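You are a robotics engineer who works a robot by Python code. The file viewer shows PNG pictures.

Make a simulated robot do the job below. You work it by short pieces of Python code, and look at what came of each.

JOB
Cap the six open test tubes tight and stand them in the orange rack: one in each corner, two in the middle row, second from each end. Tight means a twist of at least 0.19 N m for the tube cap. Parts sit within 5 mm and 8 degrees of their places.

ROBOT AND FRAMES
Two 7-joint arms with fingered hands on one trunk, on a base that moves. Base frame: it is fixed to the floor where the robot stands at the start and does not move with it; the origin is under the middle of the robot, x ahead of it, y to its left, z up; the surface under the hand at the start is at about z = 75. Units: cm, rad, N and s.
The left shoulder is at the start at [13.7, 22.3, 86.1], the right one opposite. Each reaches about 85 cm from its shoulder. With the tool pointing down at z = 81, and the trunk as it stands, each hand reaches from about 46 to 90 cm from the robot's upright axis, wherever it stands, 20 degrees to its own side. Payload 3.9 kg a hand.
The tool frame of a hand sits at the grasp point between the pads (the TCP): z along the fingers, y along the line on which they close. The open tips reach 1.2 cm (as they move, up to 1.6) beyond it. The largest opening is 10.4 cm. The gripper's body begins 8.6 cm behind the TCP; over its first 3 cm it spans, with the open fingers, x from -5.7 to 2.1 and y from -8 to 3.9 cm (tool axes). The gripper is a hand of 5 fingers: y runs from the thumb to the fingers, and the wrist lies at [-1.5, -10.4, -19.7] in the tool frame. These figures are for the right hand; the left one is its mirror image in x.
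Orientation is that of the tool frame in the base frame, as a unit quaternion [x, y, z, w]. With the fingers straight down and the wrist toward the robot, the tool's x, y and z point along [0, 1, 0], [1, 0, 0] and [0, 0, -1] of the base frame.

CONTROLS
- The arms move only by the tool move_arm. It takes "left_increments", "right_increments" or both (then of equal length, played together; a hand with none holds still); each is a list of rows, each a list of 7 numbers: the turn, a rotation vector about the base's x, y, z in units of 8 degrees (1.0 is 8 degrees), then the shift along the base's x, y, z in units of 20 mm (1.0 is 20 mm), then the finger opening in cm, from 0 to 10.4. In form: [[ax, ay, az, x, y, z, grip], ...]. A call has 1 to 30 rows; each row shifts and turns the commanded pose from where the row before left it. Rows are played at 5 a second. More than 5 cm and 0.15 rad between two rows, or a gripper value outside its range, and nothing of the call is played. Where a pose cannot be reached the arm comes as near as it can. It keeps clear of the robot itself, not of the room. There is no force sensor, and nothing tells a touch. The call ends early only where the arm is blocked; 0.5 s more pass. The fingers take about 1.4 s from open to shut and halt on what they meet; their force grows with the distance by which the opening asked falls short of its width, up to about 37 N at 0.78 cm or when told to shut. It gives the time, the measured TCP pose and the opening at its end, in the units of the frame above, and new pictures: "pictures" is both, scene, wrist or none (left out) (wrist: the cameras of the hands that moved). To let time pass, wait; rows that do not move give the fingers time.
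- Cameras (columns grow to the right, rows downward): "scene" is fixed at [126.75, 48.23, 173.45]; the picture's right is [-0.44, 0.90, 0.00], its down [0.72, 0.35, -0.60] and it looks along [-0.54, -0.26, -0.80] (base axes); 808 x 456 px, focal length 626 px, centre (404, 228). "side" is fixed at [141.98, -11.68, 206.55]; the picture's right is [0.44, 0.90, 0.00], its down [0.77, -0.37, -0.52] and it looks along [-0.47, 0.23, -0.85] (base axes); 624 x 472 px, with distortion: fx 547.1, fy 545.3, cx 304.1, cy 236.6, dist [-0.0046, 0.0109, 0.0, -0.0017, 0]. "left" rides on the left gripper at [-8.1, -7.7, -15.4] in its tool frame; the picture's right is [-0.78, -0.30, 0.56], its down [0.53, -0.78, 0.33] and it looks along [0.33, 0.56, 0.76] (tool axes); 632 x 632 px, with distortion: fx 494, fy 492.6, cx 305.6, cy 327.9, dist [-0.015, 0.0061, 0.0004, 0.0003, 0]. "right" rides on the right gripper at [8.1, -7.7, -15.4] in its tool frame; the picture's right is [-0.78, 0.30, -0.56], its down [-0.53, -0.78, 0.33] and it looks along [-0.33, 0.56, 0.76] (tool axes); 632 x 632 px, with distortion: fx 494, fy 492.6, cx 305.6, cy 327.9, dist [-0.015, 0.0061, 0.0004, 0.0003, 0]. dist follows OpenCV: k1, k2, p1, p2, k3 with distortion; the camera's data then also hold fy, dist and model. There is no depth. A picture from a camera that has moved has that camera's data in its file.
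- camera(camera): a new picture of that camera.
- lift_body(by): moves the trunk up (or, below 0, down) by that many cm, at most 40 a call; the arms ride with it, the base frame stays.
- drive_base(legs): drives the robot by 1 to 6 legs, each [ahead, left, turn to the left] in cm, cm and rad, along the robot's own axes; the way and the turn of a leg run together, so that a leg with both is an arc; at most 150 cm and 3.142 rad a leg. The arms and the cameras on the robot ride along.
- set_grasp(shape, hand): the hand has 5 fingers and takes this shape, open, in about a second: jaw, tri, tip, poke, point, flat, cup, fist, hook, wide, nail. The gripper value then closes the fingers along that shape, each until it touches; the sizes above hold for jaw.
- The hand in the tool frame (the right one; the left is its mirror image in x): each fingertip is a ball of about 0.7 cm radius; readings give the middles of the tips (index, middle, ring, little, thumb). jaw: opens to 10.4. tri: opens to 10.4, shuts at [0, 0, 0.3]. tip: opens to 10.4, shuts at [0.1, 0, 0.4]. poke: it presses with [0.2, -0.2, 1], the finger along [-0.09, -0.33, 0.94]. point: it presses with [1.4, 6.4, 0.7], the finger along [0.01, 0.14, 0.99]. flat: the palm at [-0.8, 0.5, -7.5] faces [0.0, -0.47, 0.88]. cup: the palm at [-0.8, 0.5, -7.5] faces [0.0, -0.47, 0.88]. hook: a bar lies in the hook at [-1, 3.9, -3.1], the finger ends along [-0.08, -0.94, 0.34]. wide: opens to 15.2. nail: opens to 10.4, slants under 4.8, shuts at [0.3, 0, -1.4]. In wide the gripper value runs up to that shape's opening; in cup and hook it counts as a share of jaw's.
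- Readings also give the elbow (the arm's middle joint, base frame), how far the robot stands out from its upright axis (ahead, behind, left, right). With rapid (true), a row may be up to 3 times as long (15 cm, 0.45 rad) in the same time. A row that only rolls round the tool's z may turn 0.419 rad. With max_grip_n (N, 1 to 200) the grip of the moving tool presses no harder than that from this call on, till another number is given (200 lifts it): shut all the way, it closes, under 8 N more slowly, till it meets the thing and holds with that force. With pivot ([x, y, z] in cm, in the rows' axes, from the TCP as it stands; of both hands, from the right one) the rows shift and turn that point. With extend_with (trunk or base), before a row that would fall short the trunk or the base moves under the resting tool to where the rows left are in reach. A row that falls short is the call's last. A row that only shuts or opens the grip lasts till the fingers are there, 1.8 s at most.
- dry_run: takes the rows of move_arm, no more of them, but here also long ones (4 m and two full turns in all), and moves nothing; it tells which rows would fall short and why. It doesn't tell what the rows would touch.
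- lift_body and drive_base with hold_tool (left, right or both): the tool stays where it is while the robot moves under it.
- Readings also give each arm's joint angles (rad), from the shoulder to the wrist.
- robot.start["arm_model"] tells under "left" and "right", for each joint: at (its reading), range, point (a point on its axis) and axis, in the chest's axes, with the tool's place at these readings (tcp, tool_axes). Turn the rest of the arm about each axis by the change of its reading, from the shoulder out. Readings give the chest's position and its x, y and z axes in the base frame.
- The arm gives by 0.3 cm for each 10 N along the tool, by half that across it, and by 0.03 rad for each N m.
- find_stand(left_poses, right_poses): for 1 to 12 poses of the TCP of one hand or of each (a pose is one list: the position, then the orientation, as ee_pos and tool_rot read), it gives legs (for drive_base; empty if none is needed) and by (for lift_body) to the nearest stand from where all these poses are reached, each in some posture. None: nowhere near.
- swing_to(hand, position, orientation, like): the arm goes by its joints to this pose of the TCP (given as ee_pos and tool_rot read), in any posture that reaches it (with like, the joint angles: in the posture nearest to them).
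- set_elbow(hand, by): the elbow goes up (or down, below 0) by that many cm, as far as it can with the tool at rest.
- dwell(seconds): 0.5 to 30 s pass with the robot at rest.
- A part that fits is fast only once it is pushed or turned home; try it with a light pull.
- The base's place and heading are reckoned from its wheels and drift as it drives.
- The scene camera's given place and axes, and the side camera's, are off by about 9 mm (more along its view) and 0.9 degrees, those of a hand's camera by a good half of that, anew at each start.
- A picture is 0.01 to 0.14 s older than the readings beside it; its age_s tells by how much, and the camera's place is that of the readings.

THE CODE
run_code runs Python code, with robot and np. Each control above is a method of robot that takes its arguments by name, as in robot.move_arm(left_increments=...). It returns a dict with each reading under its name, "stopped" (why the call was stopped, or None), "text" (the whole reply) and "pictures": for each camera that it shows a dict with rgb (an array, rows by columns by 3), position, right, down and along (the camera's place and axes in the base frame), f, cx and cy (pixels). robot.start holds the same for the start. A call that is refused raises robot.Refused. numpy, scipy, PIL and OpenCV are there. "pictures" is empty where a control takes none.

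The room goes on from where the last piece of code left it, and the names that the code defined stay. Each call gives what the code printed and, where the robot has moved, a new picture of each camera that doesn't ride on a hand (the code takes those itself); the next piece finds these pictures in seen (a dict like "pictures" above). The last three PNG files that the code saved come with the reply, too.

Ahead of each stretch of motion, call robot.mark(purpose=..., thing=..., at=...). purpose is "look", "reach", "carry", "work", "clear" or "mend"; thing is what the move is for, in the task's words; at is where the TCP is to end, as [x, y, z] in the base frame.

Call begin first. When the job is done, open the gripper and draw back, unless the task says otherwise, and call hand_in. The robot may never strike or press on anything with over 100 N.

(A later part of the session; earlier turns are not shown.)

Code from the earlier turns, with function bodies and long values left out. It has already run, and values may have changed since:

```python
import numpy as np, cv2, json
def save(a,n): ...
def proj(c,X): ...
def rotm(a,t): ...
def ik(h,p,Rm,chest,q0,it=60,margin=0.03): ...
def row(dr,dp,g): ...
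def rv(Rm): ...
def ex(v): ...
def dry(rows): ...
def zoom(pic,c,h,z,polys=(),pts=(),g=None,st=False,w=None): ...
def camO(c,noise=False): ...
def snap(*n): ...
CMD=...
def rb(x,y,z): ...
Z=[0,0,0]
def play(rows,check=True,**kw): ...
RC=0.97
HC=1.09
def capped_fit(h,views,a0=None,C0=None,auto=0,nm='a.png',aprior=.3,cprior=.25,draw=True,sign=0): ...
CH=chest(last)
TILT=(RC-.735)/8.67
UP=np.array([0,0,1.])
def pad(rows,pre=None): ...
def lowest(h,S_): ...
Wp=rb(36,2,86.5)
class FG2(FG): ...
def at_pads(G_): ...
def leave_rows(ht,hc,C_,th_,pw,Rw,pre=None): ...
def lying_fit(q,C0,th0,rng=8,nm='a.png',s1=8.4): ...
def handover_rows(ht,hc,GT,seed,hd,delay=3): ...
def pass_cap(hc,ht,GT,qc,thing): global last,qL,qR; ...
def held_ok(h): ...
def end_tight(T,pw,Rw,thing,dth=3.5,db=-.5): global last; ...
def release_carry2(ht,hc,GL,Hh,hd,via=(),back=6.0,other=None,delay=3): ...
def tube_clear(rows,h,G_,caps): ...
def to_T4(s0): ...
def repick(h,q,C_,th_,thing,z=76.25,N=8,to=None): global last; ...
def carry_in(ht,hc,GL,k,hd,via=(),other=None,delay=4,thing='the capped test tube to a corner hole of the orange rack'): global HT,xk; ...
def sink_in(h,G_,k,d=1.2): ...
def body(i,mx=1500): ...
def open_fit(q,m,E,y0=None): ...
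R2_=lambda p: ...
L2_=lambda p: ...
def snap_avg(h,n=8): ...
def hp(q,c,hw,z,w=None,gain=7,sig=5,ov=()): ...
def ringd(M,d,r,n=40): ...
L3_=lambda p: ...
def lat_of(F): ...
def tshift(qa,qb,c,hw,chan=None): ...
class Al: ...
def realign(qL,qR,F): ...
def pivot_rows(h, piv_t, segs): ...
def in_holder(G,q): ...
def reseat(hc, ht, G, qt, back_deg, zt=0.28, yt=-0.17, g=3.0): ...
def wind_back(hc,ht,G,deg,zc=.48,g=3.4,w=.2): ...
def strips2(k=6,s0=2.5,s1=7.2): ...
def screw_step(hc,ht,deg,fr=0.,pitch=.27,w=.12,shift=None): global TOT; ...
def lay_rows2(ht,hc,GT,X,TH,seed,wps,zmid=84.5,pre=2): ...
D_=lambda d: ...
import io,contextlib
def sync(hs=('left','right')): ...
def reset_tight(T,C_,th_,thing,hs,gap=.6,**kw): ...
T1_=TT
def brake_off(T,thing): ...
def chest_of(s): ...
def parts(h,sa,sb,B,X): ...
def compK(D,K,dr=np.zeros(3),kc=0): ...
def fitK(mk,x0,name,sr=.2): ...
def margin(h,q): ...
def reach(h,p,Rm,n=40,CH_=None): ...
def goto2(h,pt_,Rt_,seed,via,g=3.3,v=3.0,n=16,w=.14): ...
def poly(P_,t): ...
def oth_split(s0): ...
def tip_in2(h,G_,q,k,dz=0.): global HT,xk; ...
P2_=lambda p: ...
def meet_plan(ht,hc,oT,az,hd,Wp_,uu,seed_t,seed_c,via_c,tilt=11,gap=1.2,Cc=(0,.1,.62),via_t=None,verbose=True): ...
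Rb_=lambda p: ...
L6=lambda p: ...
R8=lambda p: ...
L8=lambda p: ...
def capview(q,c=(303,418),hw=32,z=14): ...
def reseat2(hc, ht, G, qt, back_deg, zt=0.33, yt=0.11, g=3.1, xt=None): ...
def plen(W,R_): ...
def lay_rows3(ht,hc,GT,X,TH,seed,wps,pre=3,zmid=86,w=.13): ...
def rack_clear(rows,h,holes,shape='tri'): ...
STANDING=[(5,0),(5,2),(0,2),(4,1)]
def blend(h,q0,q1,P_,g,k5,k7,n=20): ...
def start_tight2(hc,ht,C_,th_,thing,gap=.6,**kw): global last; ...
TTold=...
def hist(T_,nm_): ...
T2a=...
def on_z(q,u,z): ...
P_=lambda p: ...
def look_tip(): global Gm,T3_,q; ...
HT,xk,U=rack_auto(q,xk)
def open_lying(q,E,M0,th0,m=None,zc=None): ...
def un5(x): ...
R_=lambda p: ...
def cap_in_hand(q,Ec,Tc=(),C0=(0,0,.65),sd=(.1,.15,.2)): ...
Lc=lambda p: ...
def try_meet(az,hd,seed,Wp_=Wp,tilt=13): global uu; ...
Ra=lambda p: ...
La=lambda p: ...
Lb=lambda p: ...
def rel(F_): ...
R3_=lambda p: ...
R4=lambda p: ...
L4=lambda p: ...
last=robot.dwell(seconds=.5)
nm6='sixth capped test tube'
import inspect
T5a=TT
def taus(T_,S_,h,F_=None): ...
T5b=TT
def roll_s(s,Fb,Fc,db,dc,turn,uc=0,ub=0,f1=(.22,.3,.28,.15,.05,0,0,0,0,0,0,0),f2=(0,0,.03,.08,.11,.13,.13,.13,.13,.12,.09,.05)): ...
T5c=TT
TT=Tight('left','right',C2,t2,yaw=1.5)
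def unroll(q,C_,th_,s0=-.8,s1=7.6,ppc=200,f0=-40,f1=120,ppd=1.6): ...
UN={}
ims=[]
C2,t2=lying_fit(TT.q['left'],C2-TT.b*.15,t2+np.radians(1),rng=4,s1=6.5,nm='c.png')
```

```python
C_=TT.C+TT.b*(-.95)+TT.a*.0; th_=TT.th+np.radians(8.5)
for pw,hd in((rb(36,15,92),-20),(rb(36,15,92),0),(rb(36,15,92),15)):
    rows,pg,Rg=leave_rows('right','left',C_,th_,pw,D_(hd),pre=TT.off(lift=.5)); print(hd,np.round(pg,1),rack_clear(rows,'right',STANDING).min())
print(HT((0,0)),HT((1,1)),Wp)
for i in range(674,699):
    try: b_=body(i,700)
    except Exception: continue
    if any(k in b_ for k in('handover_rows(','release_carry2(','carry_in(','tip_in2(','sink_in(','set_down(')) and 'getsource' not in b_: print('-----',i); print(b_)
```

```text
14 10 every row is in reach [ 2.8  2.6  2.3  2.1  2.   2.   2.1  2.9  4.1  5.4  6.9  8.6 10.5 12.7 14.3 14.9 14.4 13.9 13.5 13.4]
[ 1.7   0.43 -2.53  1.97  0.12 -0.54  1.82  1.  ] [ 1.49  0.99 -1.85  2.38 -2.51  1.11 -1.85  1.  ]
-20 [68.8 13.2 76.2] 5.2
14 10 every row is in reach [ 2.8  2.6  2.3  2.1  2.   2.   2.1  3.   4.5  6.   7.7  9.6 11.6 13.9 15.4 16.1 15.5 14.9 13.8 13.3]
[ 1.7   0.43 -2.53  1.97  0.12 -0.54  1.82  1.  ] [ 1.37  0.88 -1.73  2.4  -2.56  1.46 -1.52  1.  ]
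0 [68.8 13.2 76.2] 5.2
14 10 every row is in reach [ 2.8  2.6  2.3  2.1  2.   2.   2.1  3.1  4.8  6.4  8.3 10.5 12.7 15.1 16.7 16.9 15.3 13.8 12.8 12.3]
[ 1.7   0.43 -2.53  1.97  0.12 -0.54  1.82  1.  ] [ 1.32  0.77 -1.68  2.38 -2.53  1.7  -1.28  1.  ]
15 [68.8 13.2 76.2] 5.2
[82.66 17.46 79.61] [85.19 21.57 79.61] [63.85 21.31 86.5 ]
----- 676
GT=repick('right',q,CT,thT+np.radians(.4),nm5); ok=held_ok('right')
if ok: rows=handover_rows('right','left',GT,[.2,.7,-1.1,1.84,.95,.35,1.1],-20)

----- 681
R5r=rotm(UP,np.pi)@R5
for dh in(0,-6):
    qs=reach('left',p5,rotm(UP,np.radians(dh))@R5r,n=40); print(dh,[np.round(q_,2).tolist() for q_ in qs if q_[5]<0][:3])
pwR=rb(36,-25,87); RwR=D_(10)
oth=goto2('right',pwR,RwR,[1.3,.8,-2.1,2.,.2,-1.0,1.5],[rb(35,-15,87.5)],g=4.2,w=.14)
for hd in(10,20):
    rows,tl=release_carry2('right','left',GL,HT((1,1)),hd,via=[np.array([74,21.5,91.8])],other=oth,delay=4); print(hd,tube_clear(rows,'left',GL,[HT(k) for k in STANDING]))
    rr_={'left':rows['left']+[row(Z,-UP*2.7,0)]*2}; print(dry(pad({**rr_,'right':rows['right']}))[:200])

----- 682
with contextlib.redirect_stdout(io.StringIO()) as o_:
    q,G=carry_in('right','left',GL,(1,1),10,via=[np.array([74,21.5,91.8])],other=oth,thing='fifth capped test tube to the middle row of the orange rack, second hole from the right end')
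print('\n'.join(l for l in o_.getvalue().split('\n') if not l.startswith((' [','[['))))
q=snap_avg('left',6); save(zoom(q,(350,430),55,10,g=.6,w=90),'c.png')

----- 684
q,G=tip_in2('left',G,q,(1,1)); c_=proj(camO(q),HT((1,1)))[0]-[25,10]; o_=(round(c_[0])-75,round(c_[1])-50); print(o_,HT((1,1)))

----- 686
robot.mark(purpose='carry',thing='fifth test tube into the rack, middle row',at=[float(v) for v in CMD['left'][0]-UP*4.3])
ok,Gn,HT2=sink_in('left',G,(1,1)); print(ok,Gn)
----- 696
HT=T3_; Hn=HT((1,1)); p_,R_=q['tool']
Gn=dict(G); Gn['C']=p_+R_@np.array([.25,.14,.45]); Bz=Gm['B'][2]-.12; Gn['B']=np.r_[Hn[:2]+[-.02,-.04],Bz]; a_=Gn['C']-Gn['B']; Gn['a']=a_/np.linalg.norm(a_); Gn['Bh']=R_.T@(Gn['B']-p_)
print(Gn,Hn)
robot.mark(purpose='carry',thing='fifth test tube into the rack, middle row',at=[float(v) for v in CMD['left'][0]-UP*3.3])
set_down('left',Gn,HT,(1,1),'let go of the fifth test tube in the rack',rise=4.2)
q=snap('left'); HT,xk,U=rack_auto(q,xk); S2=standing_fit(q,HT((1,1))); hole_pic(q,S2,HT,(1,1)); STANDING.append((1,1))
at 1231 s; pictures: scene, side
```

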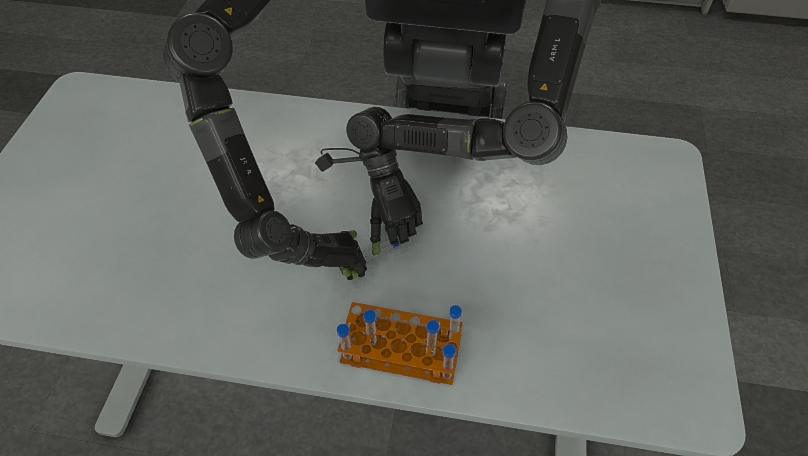

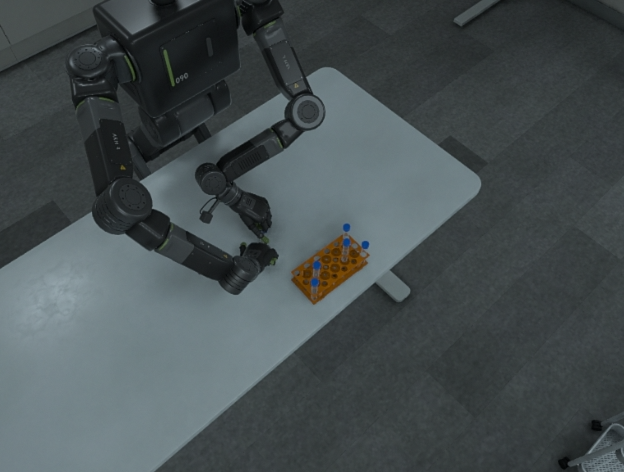

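```python
TT.C=TT.C-TT.a*.15
q,CT,thT=end_tight(TT,rb(36,15,92),D_(-20),nm6,dth=8.5,db=-.95); print(last['stopped'],np.round(last['left_joint angles'],2),np.round(last['right_joint angles'],2))
save(q['rgb'],'a.png')
```

```text
14 10 every row is in reach [ 2.8  2.6  2.3  2.1  2.   2.   2.1  2.9  4.1  5.4  6.9  8.6 10.5 12.7 14.3 14.9 14.4 13.9 13.5 13.4]
[ 1.7   0.43 -2.53  1.97  0.12 -0.54  1.82  1.  ] [ 1.49  0.99 -1.85  2.38 -2.51  1.11 -1.85  1.  ]
   right err [-0.1   0.07 -0.02] [-0.  0. -0.]
   left err [-0.12  0.14 -0.03] [-0.    0.   -0.01]
cap [64.44 15.8  76.09] th 147.8
None [ 1.66  0.95 -2.05  2.39 -2.53  1.04 -1.74] [ 1.65  0.49 -2.46  1.98  0.18 -0.55  1.69]
at 1238 s; pictures: scene, side, b.png, a.png
```

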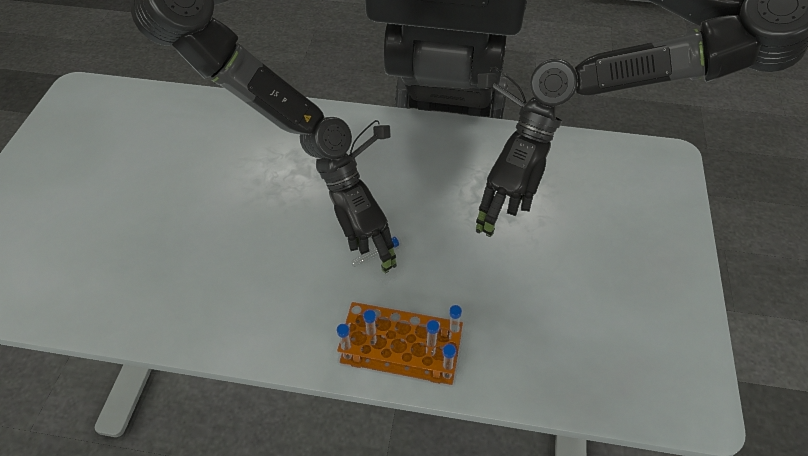

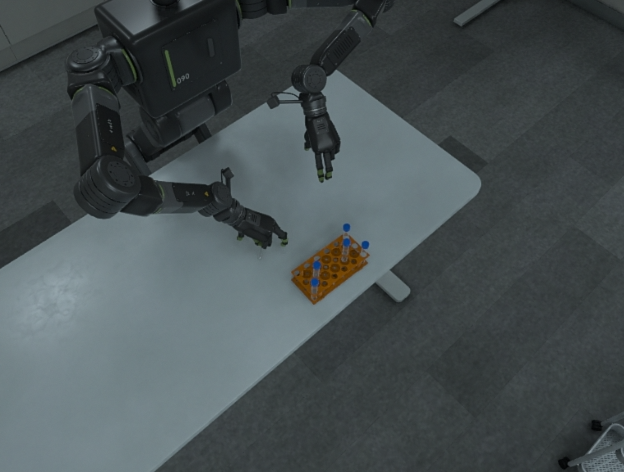

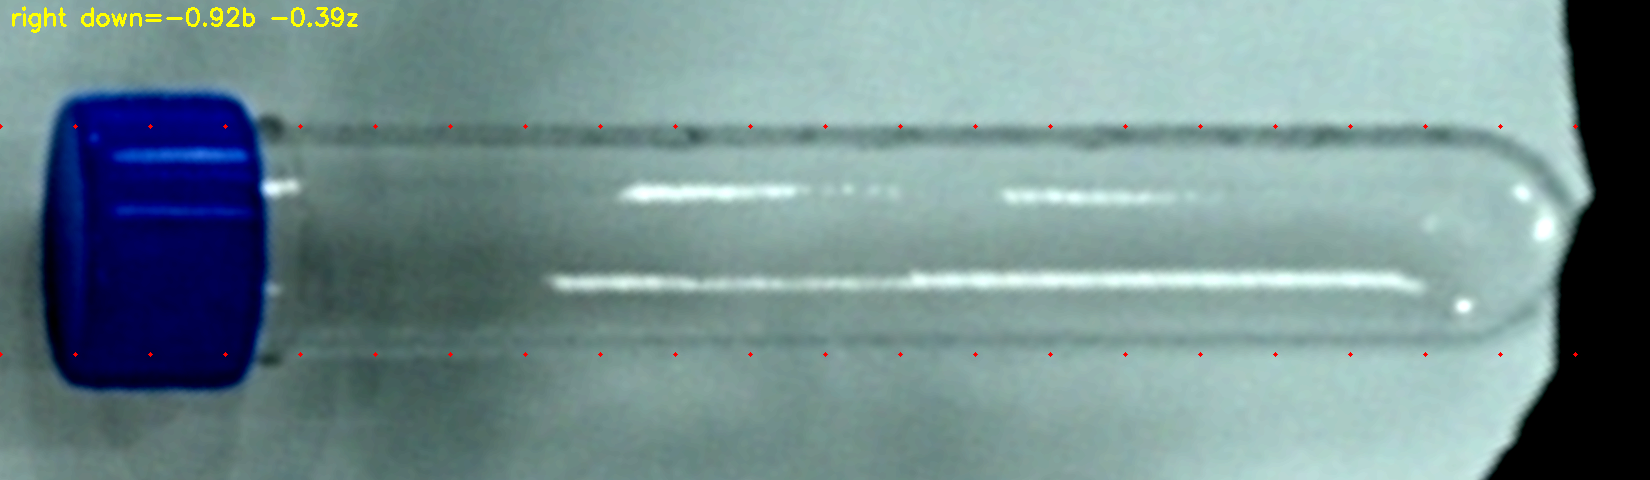

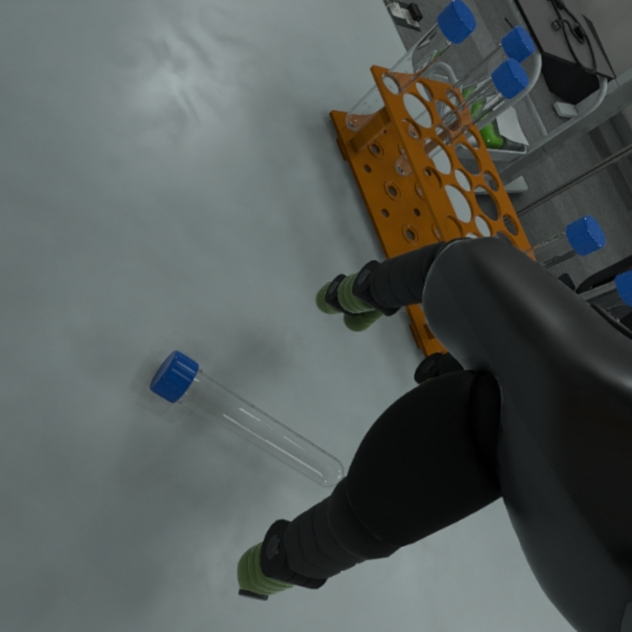

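```python
GT=repick('right',q,CT,thT+np.radians(.3),nm6); ok=held_ok('right'); print(ok,GT)
if ok: rows=handover_rows('right','left',GT,[.2,.7,-1.1,1.84,.95,.35,1.1],-20)
```

```text
right err [ 0.07 -0.07  0.13] [-0.  0.  0.]
   right err [ 0.06 -0.07  0.14] [-0.01  0.    0.  ]
   right err [ 0.03 -0.08 -0.08] [-0.  0. -0.]
   right w 0.92 I [0.93, 1.08, 0.42] M [-0.93, 1.21, 0.4] T [0.0, -1.43, 0.33]
cap in hand [ 5.05 -0.32  0.47] axis in hand [-1.    0.05 -0.01] sd [0.04 0.09 0.19 0.01 0.01] 
  C [64.32 15.42 78.2 ] a [-0.88  0.48 -0.01] (90.4 deg off vertical) bottom [72.55 10.88 78.28] off [0.13] cost 6.3/90
[ 0.   -0.06  0.42]
pad gap 2.58
True {'C': array([64.32, 15.42, 78.2 ]), 'a': array([-0.88,  0.48, -0.01]), 'd': array([-0.88,  0.48, -0.01]), 'Cc': array([ 5.05, -0.32,  0.47]), 'ah': array([-1.  ,  0.05, -0.01]), 'B': array([72.55, 10.88, 78.28]), 'off': array([], dtype=float64), 'Bh': array([-4.34,  0.17,  0.37])}
[ 0.07  0.58 -0.92  1.82  1.08  0.21  0.95] True
17 9 every row is in reach [16.1 15.9 15.8 15.9 16.  15.  14.1 13.3 12.5 11.8 10.6  9.   7.5  6.2  4.7  3.2  2.2  2.1  2.2] 77.619933094418
[ 1.68  0.49 -1.89  2.28 -2.36  1.28 -1.52  1.  ]
at 1243 s; pictures: scene, side, a.png
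```

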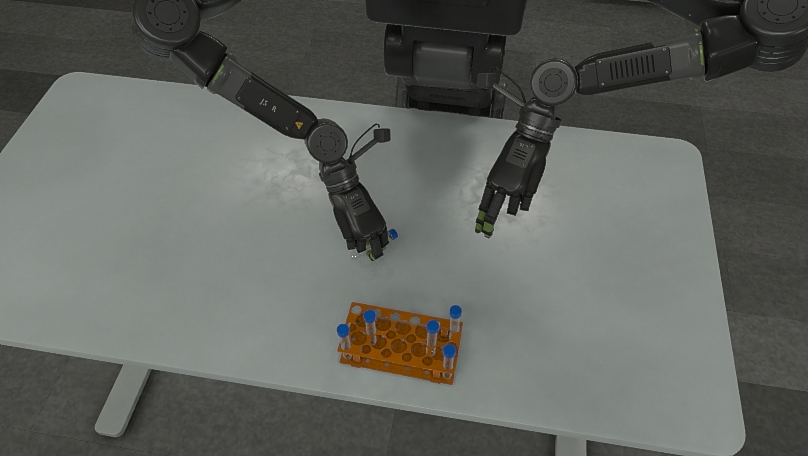

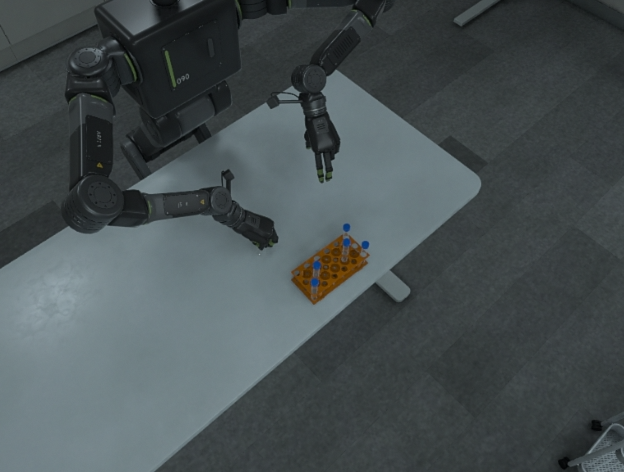

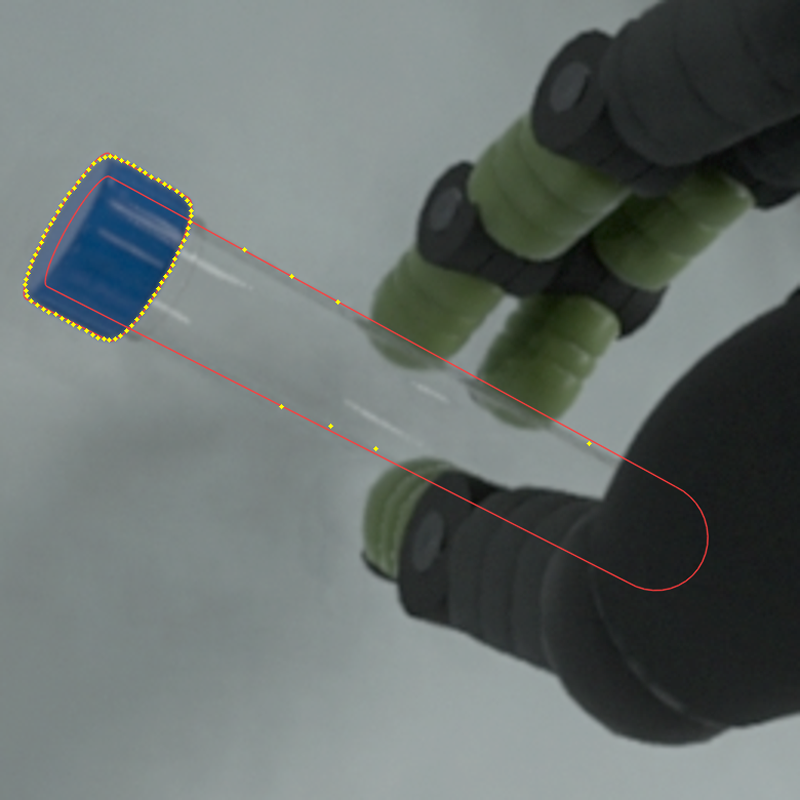

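```python
robot.mark(purpose='carry',thing=nm6+', upright to the left hand',at=[float(v) for v in Wp])
play(rows); print(last['stopped']); ok=held_ok('right')
qt,qc=snap('right','left'); GT=capped_fit('right',[(qt,None),(qc,None)],a0=GT['ah'],C0=GT['Cc'],cprior=.25,aprior=.04,auto=2); print(at_pads(GT),np.round(last['left_joint angles'],2))
```

```text
right err [0.08 0.22 0.25] [-0.    0.   -0.01]
   left err [-0.16  0.07 -0.01] [-0.    0.   -0.01]
None
pad gap 2.52
cap in hand [ 5.04 -0.4   0.43] axis in hand [-1.    0.05  0.02] sd [0.03 0.05 0.11 0.01 0.01] 
  C [63.74 21.84 91.81] a [ 0.01 -0.03  1.  ] (1.7 deg off vertical) bottom [63.66 22.11 82.41] off [ 0.01 -0.07  0.    0.36  0.05] cost 9.7/165
[ 0.   -0.14  0.51] [ 1.67  0.49 -1.89  2.28 -2.37  1.28 -1.52]
at 1248 s; pictures: scene, side, a.png
```

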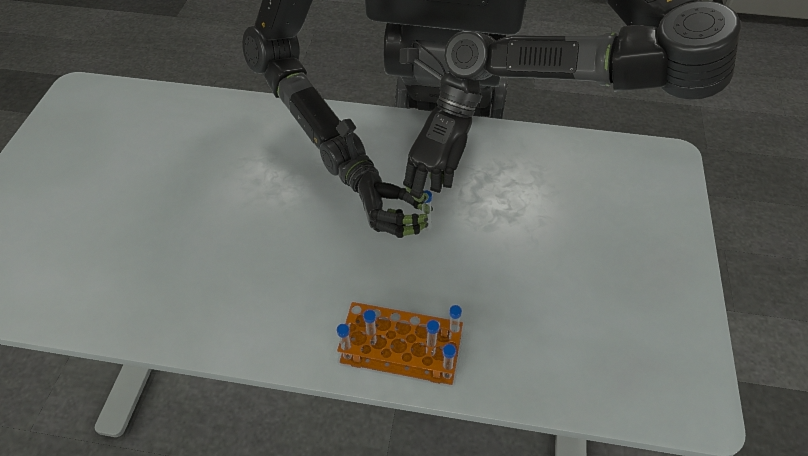

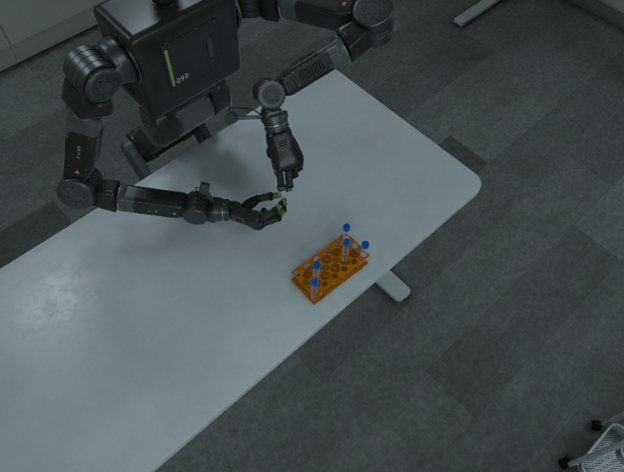

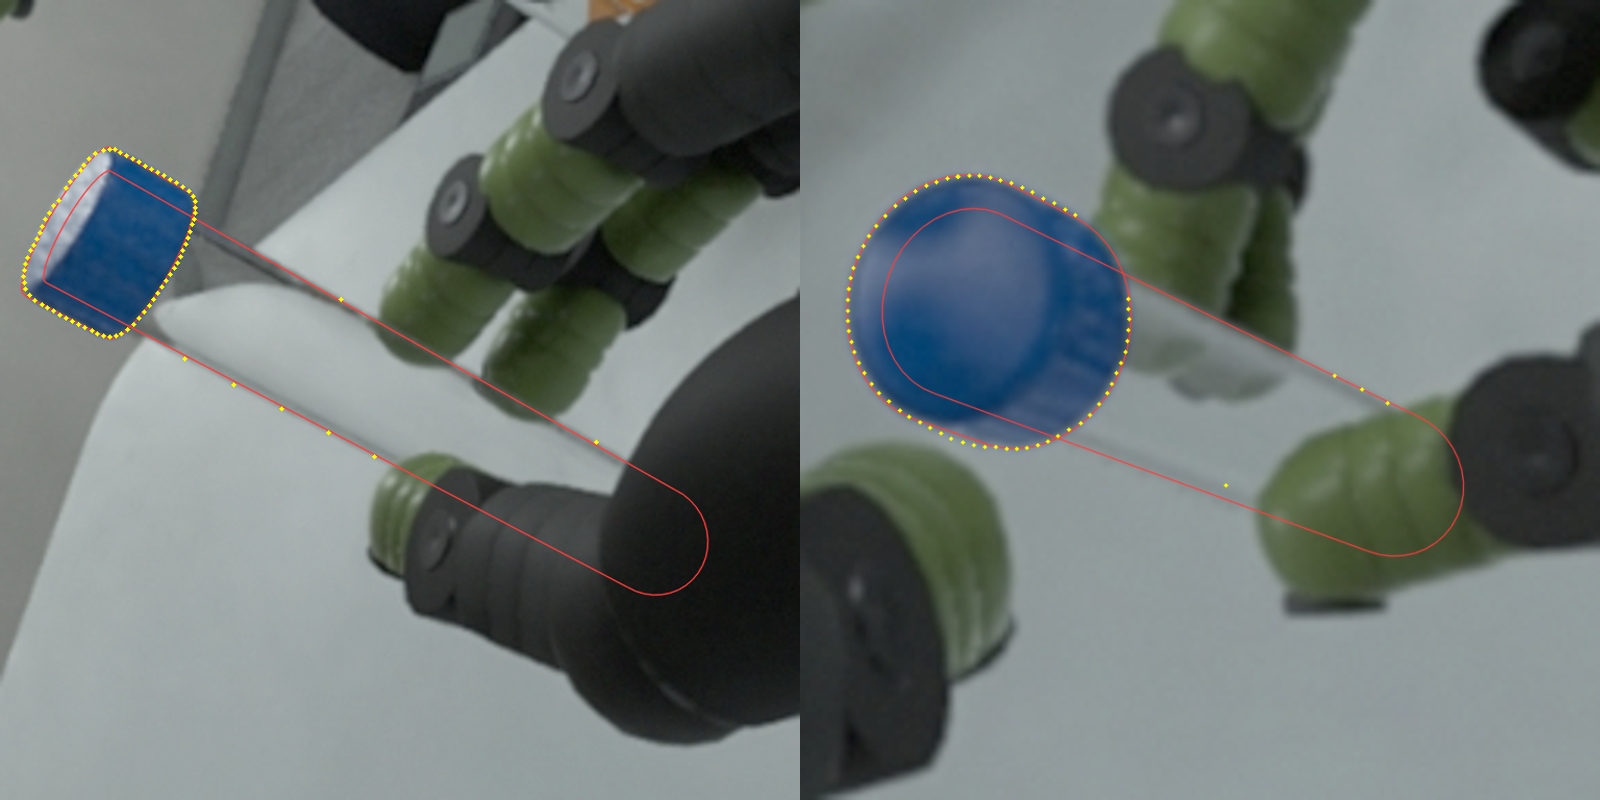

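```python
GL,G2=pass_cap('left','right',GT,qc,'cap of the '+nm6); print(last['stopped'],GL)
```

```text
left err [-0.05  0.04  0.05] [-0.01  0.01 -0.  ]
cap in hand [ 5.03 -0.4   0.42] axis in hand [-1.    0.04  0.02] sd [0.02 0.04 0.09 0.01 0.01] 
  C [63.74 21.83 91.79] a [ 0.02 -0.03  1.  ] (1.8 deg off vertical) bottom [63.59 22.08 82.4 ] off [ 0.02 -0.02  0.03  0.   -0.05] cost 12.2/176
cap in the taking hand [0.01 0.02 0.51] [-0.  0. -1.]
   left err [-0.04  0.01  0.  ] [-0.01  0.01 -0.  ]
   left w 1.33 I [-0.89, 1.27, 0.39] M [0.89, 1.2, 0.3] T [0.04, -1.51, 0.32]
   right w 0.92 I [0.93, 1.06, 0.41] M [-0.93, 1.21, 0.4] T [0.0, -1.34, 0.28]
cap in hand [-0.    0.12  0.46] axis in hand [ 0.01 -0.02  1.  ] sd [0.05 0.05 0.1  0.01 0.01] 
  C [63.83 21.79 91.77] a [ 0.03 -0.03  1.  ] (2.8 deg off vertical) bottom [63.5  22.11 82.38] off [-0.01  0.01 -0.01 -0.27 -0.15] cost 10.9/100
None {'C': array([63.83, 21.79, 91.77]), 'a': array([ 0.03, -0.03,  1.  ]), 'd': array([ 0.03, -0.03,  1.  ]), 'Cc': array([-0.  ,  0.12,  0.46]), 'ah': array([ 0.01, -0.02,  1.  ]), 'B': array([63.5 , 22.11, 82.38]), 'off': array([-0.01,  0.01, -0.01]), 'Bh': array([ 0.08, -0.06,  9.85])}
at 1251 s; pictures: scene, side, a.png
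```

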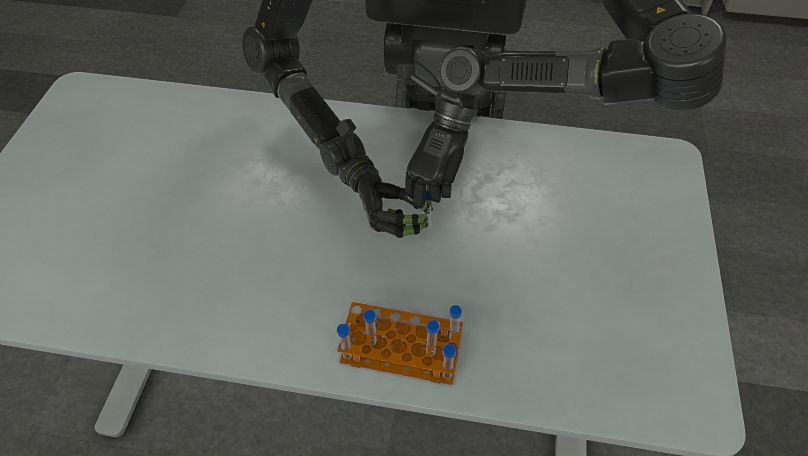

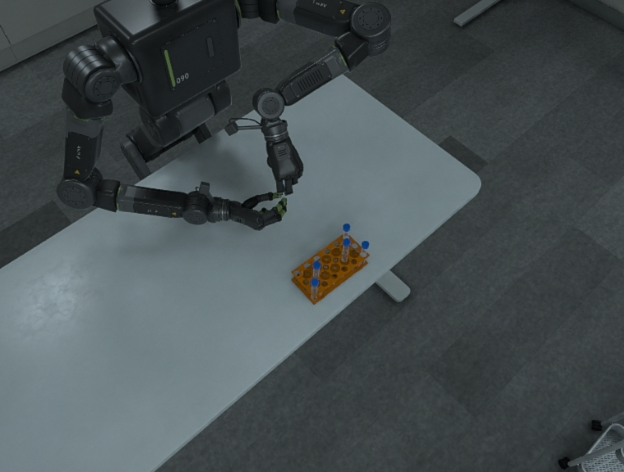

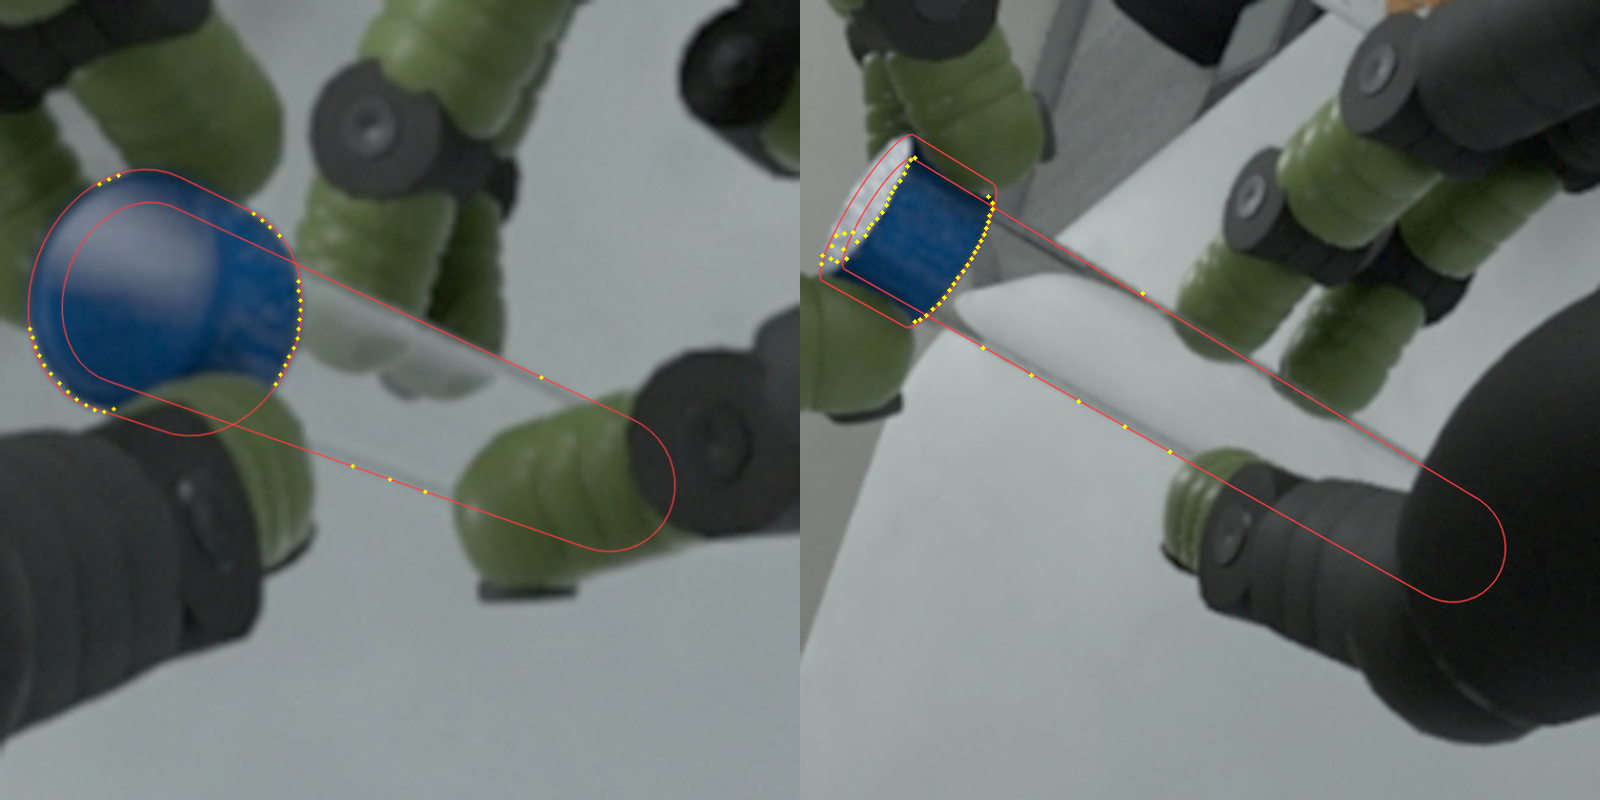

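```python
sync(); H0=HT((0,0)); pr,Rr=CMD['right']; qr=snap('right'); cam0=camO(qr); pm,Rmm=qr['tool']
cp=Rmm.T@(cam0['position']-pm); CA=np.array([Rmm.T@cam0[k] for k in('right','down','along')]); print(np.round(cp,2),np.round(CA,2))
p1=pr-Rr[:,2]*6; rng_=np.random.default_rng(1); cand=[]
for _ in range(60000):
    p=np.array([rng_.uniform(54,72),rng_.uniform(-2,17),rng_.uniform(84,94)]); yw=rng_.uniform(-45,5); pt2=rng_.uniform(0,30)
    R_=rotm(UP,np.radians(yw))@ex(-Rr[:,1]*np.radians(-pt2))@Rr
    c=p+R_@cp; v=H0-c; u=CA@(R_.T@v); px=np.array([305.6+494*u[0]/u[2],328+493*u[1]/u[2]])
    if not((60<px[0]<200 and 120<px[1]<560) or (120<px[0]<520 and 70<px[1]<170)): continue
    az=np.degrees(np.arctan2(v[1],v[0])); el=np.degrees(np.arctan2(-v[2],np.hypot(*v[:2]))); d=np.linalg.norm(v)
    if not(-15<az<25 and 22<el<42): continue
    cand.append((d/30+np.linalg.norm(p-p1)/25+np.linalg.norm(rv(R_@Rr.T))/1.2+abs(az)/80,p,R_,yw,pt2,px,az,el,d))
cand.sort(key=lambda c:c[0]); print(len(cand),np.round(p1,1),np.round(Rr,2))
for c in cand[:8]:
    q1,ok=ik('right',c[1],c[2],CH,last['right_joint angles'],it=80); print('%.2f'%c[0],np.round(c[1],1),'yaw %.0f pitch %.0f'%c[3:5],np.round(c[5]),'az %.0f el %.0f d %.0f'%c[6:9],ok,np.round(q1,2),'z',np.round(c[2][:,2],2),'low %.1f'%lowest('right',[(c[1],c[2])]))
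save(qr['rgb'],'a.png')
```

```text
left bookkeeping off by [ 0.02 -0.02 -0.02]
right bookkeeping off by [-0.06 -0.01  0.03]
[  8.64  -8.15 -15.88] [[-0.78  0.3  -0.56]
 [-0.53 -0.78  0.33]
 [-0.34  0.55  0.76]]
1 [64.5 15.4 86.5] [[ 0.05  0.99 -0.12]
 [-0.    0.12  0.99]
 [ 1.   -0.05  0.01]]
2.38 [54.1 16.5 89.6] yaw -10 pitch 1 [478. 162.] az 24 el 25 d 45 True [-0.6   0.36 -0.51  2.13  0.12  0.13  1.47] z [0.07 1.   0.03] low 83.1
at 1251 s; pictures: scene, side, a.png
```

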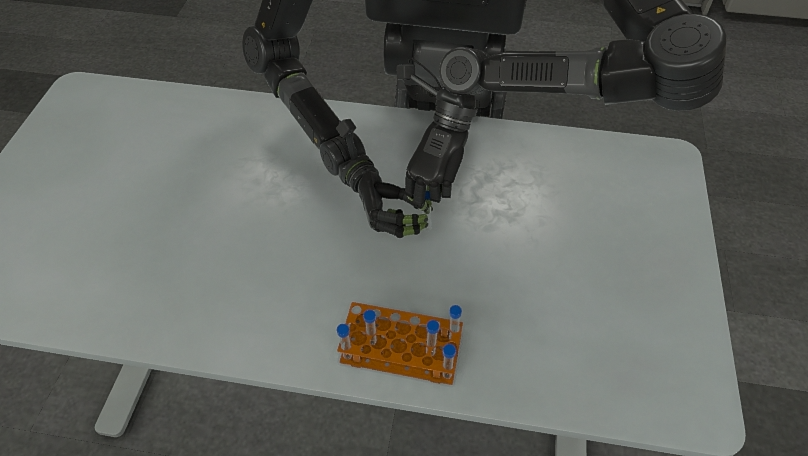

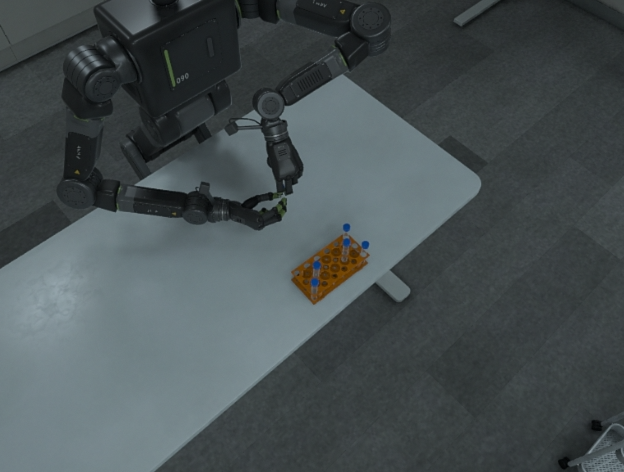

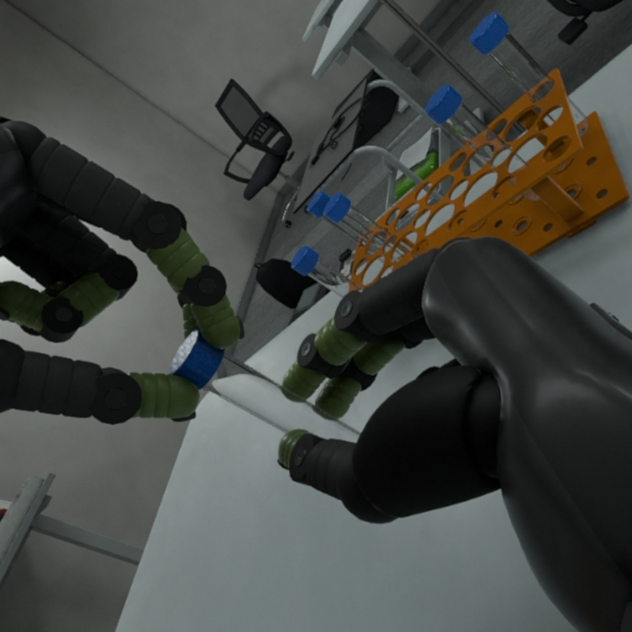

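```python
def px_of(p,R_,X):
    c=p+R_@cp; v=X-c; u=CA@(R_.T@v); return np.round([305.6+494*u[0]/u[2],328+493*u[1]/u[2]]),round(np.degrees(np.arctan2(v[1],v[0]))),round(np.degrees(np.arctan2(-v[2],np.hypot(*v[:2])))),round(np.linalg.norm(v))
print('now',px_of(pr,Rr,H0))
for d_,yw,roll_ in(([0,0,0],0,0),([-2,0,0],0,0),([-2,0,2],0,0),([0,0,0],-8,0),([-3,0,2],-5,0),([-3,1,3],0,0)):
    print(d_,yw,px_of(p1+d_,rotm(UP,np.radians(yw))@Rr,H0),px_of(p1+d_,rotm(UP,np.radians(yw))@Rr,H0+UP*3)[0])
for hd in(0,10,20):
    rows,tl=release_carry2('right','left',GL,H0,hd,via=[np.array([74,19.8,91.8])],other=None,delay=3); print(hd,'tube',tube_clear(rows,'left',GL,[HT(k) for k in STANDING]))
    rr_={'left':rows['left']+[row(Z,-UP*1.8,0)]*3+[row(Z,Z,3.2)]}; rr_=pad({**rr_,'right':rows['right']}); print(dry(rr_)[:200],rack_clear(rr_,'left',STANDING)[-6:])
```

```text
now (array([557., 149.]), 28, 30, 32)
[0, 0, 0] 0 (array([469., 206.]), 38, 27, 34) [436. 178.]
[-2, 0, 0] 0 (array([474., 184.]), 36, 26, 36) [442. 156.]
[-2, 0, 2] 0 (array([494., 201.]), 36, 29, 37) [464. 175.]
[0, 0, 0] -8 (array([439., 227.]), 34, 27, 35) [407. 202.]
[-3, 0, 2] -5 (array([474., 205.]), 33, 28, 38) [445. 180.]
[-3, 1, 3] 0 (array([518., 192.]), 33, 30, 37) [489. 165.]
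4 11 every row is in reach [1.9 3.6 4.2 3.5 3.5 4.2 5.  5.9 6.6 7.6 8.6 9.5 9.9] [ 1.53  0.08 -1.83  1.43 -2.29  1.22 -1.56  1.  ]
0 tube [17.5 17.5 17.5 17.5 16.9 15.7 14.7 12.8 10.8  8.9  7.1  5.4  4.   3.3  3.1]
every row is in reach [4.2 4.1 2.6 1.3 0.8 0.8]
4 11 every row is in reach [ 1.9  3.6  4.2  3.5  3.5  4.2  4.9  5.8  6.4  7.5  8.6  9.5 10. ] [ 1.51  0.02 -1.81  1.37 -2.28  1.34 -1.44  1.  ]
10 tube [17.5 17.5 17.5 17.5 16.9 15.7 14.7 12.8 10.8  8.9  7.1  5.4  4.   3.3  3.1]
every row is in reach [4.1 4.  2.4 1.1 0.6 0.6]
4 11 every row is in reach [ 1.9  3.6  4.2  3.5  3.5  4.2  4.8  5.6  6.4  7.5  8.7  9.7 10.2] [ 1.49 -0.03 -1.79  1.3  -2.27  1.45 -1.32  1.  ]
20 tube [17.5 17.5 17.5 17.5 16.9 15.7 14.7 12.8 10.8  8.9  7.1  5.4  4.   3.3  3.1]
every row is in reach [4.1 4.  2.4 1.1 0.4 0.4]
at 1251 s; pictures: scene, side
```

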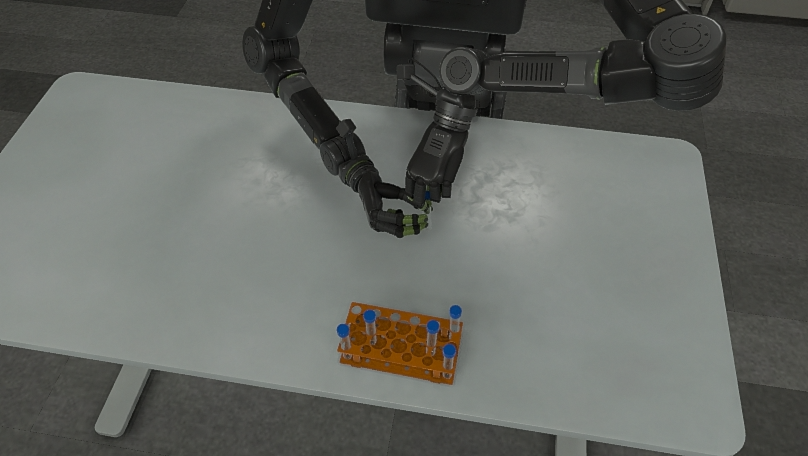

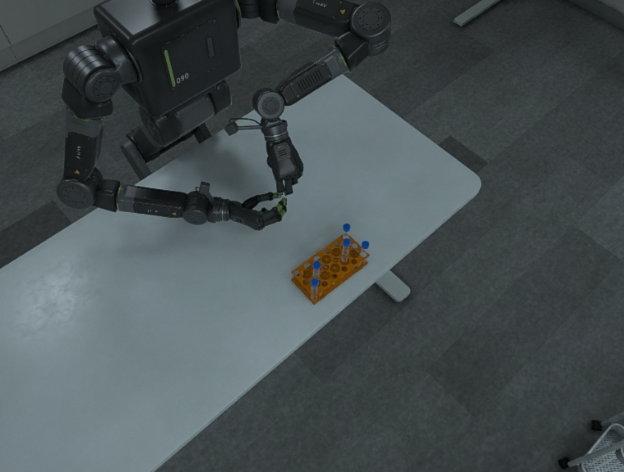

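```python
oth=lambda s0:[row(Z,np.array([-2.4,-.3,1.0])*f,4.2) for f in(.42,.38,.2)]
with contextlib.redirect_stdout(io.StringIO()) as o_:
    q,G=carry_in('right','left',GL,(0,0),10,via=[np.array([74,19.8,91.8])],other=oth,delay=3,thing=nm6+' to the last corner hole of the orange rack')
print('\n'.join(l for l in o_.getvalue().split('\n') if not l.startswith((' [','[['))))
q=snap_avg('left',6); qr=snap_avg('right',8); save(zoom(q,(350,430),55,10,g=.6,w=90),'c.png')
c_=proj(camO(qr),HT((0,0))+UP*1.5)[0]; print(c_); save(zoom(qr,(round(c_[0]),round(c_[1])),55,10,g=.6,w=70),'b.png')
```

```text
right err [0.11 0.16 0.13] [-0.  0. -0.]
7 11 every row is in reach [ 1.9  3.6  4.2  3.7  4.6  5.1  6.1  6.9  7.7  8.8 10.1 11.2 11.8] [ 1.51  0.02 -1.81  1.37 -2.28  1.34 -1.44  1.  ]
   right err [ 0.03 -0.1   0.02] [ 0.  0. -0.]
   left err [0.14 0.01 0.08] [-0.01  0.01 -0.  ]
   left w 1.15 I [-0.84, 1.1, 0.46] M [0.99, 1.03, 0.43] T [0.04, -1.51, 0.32]
rack [ 0.29 -0.21  0.04  0.02  0.84] n 218 median px 0.58
cap in hand [-0.01  0.24  0.3 ] axis in hand [ 0.   -0.05  1.  ] sd [0.06 0.06 0.11 0.01 0.01] 
  C [82.92 17.49 90.53] a [0.03 0.02 1.  ] (2.2 deg off vertical) bottom [82.64 17.26 81.14] off [2.92] cost 21.3/59
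bottom - hole [-0.01 -0.04  1.35]

[463.8 176. ]
at 1256 s; pictures: scene, side, a.png, c.png, b.png
```

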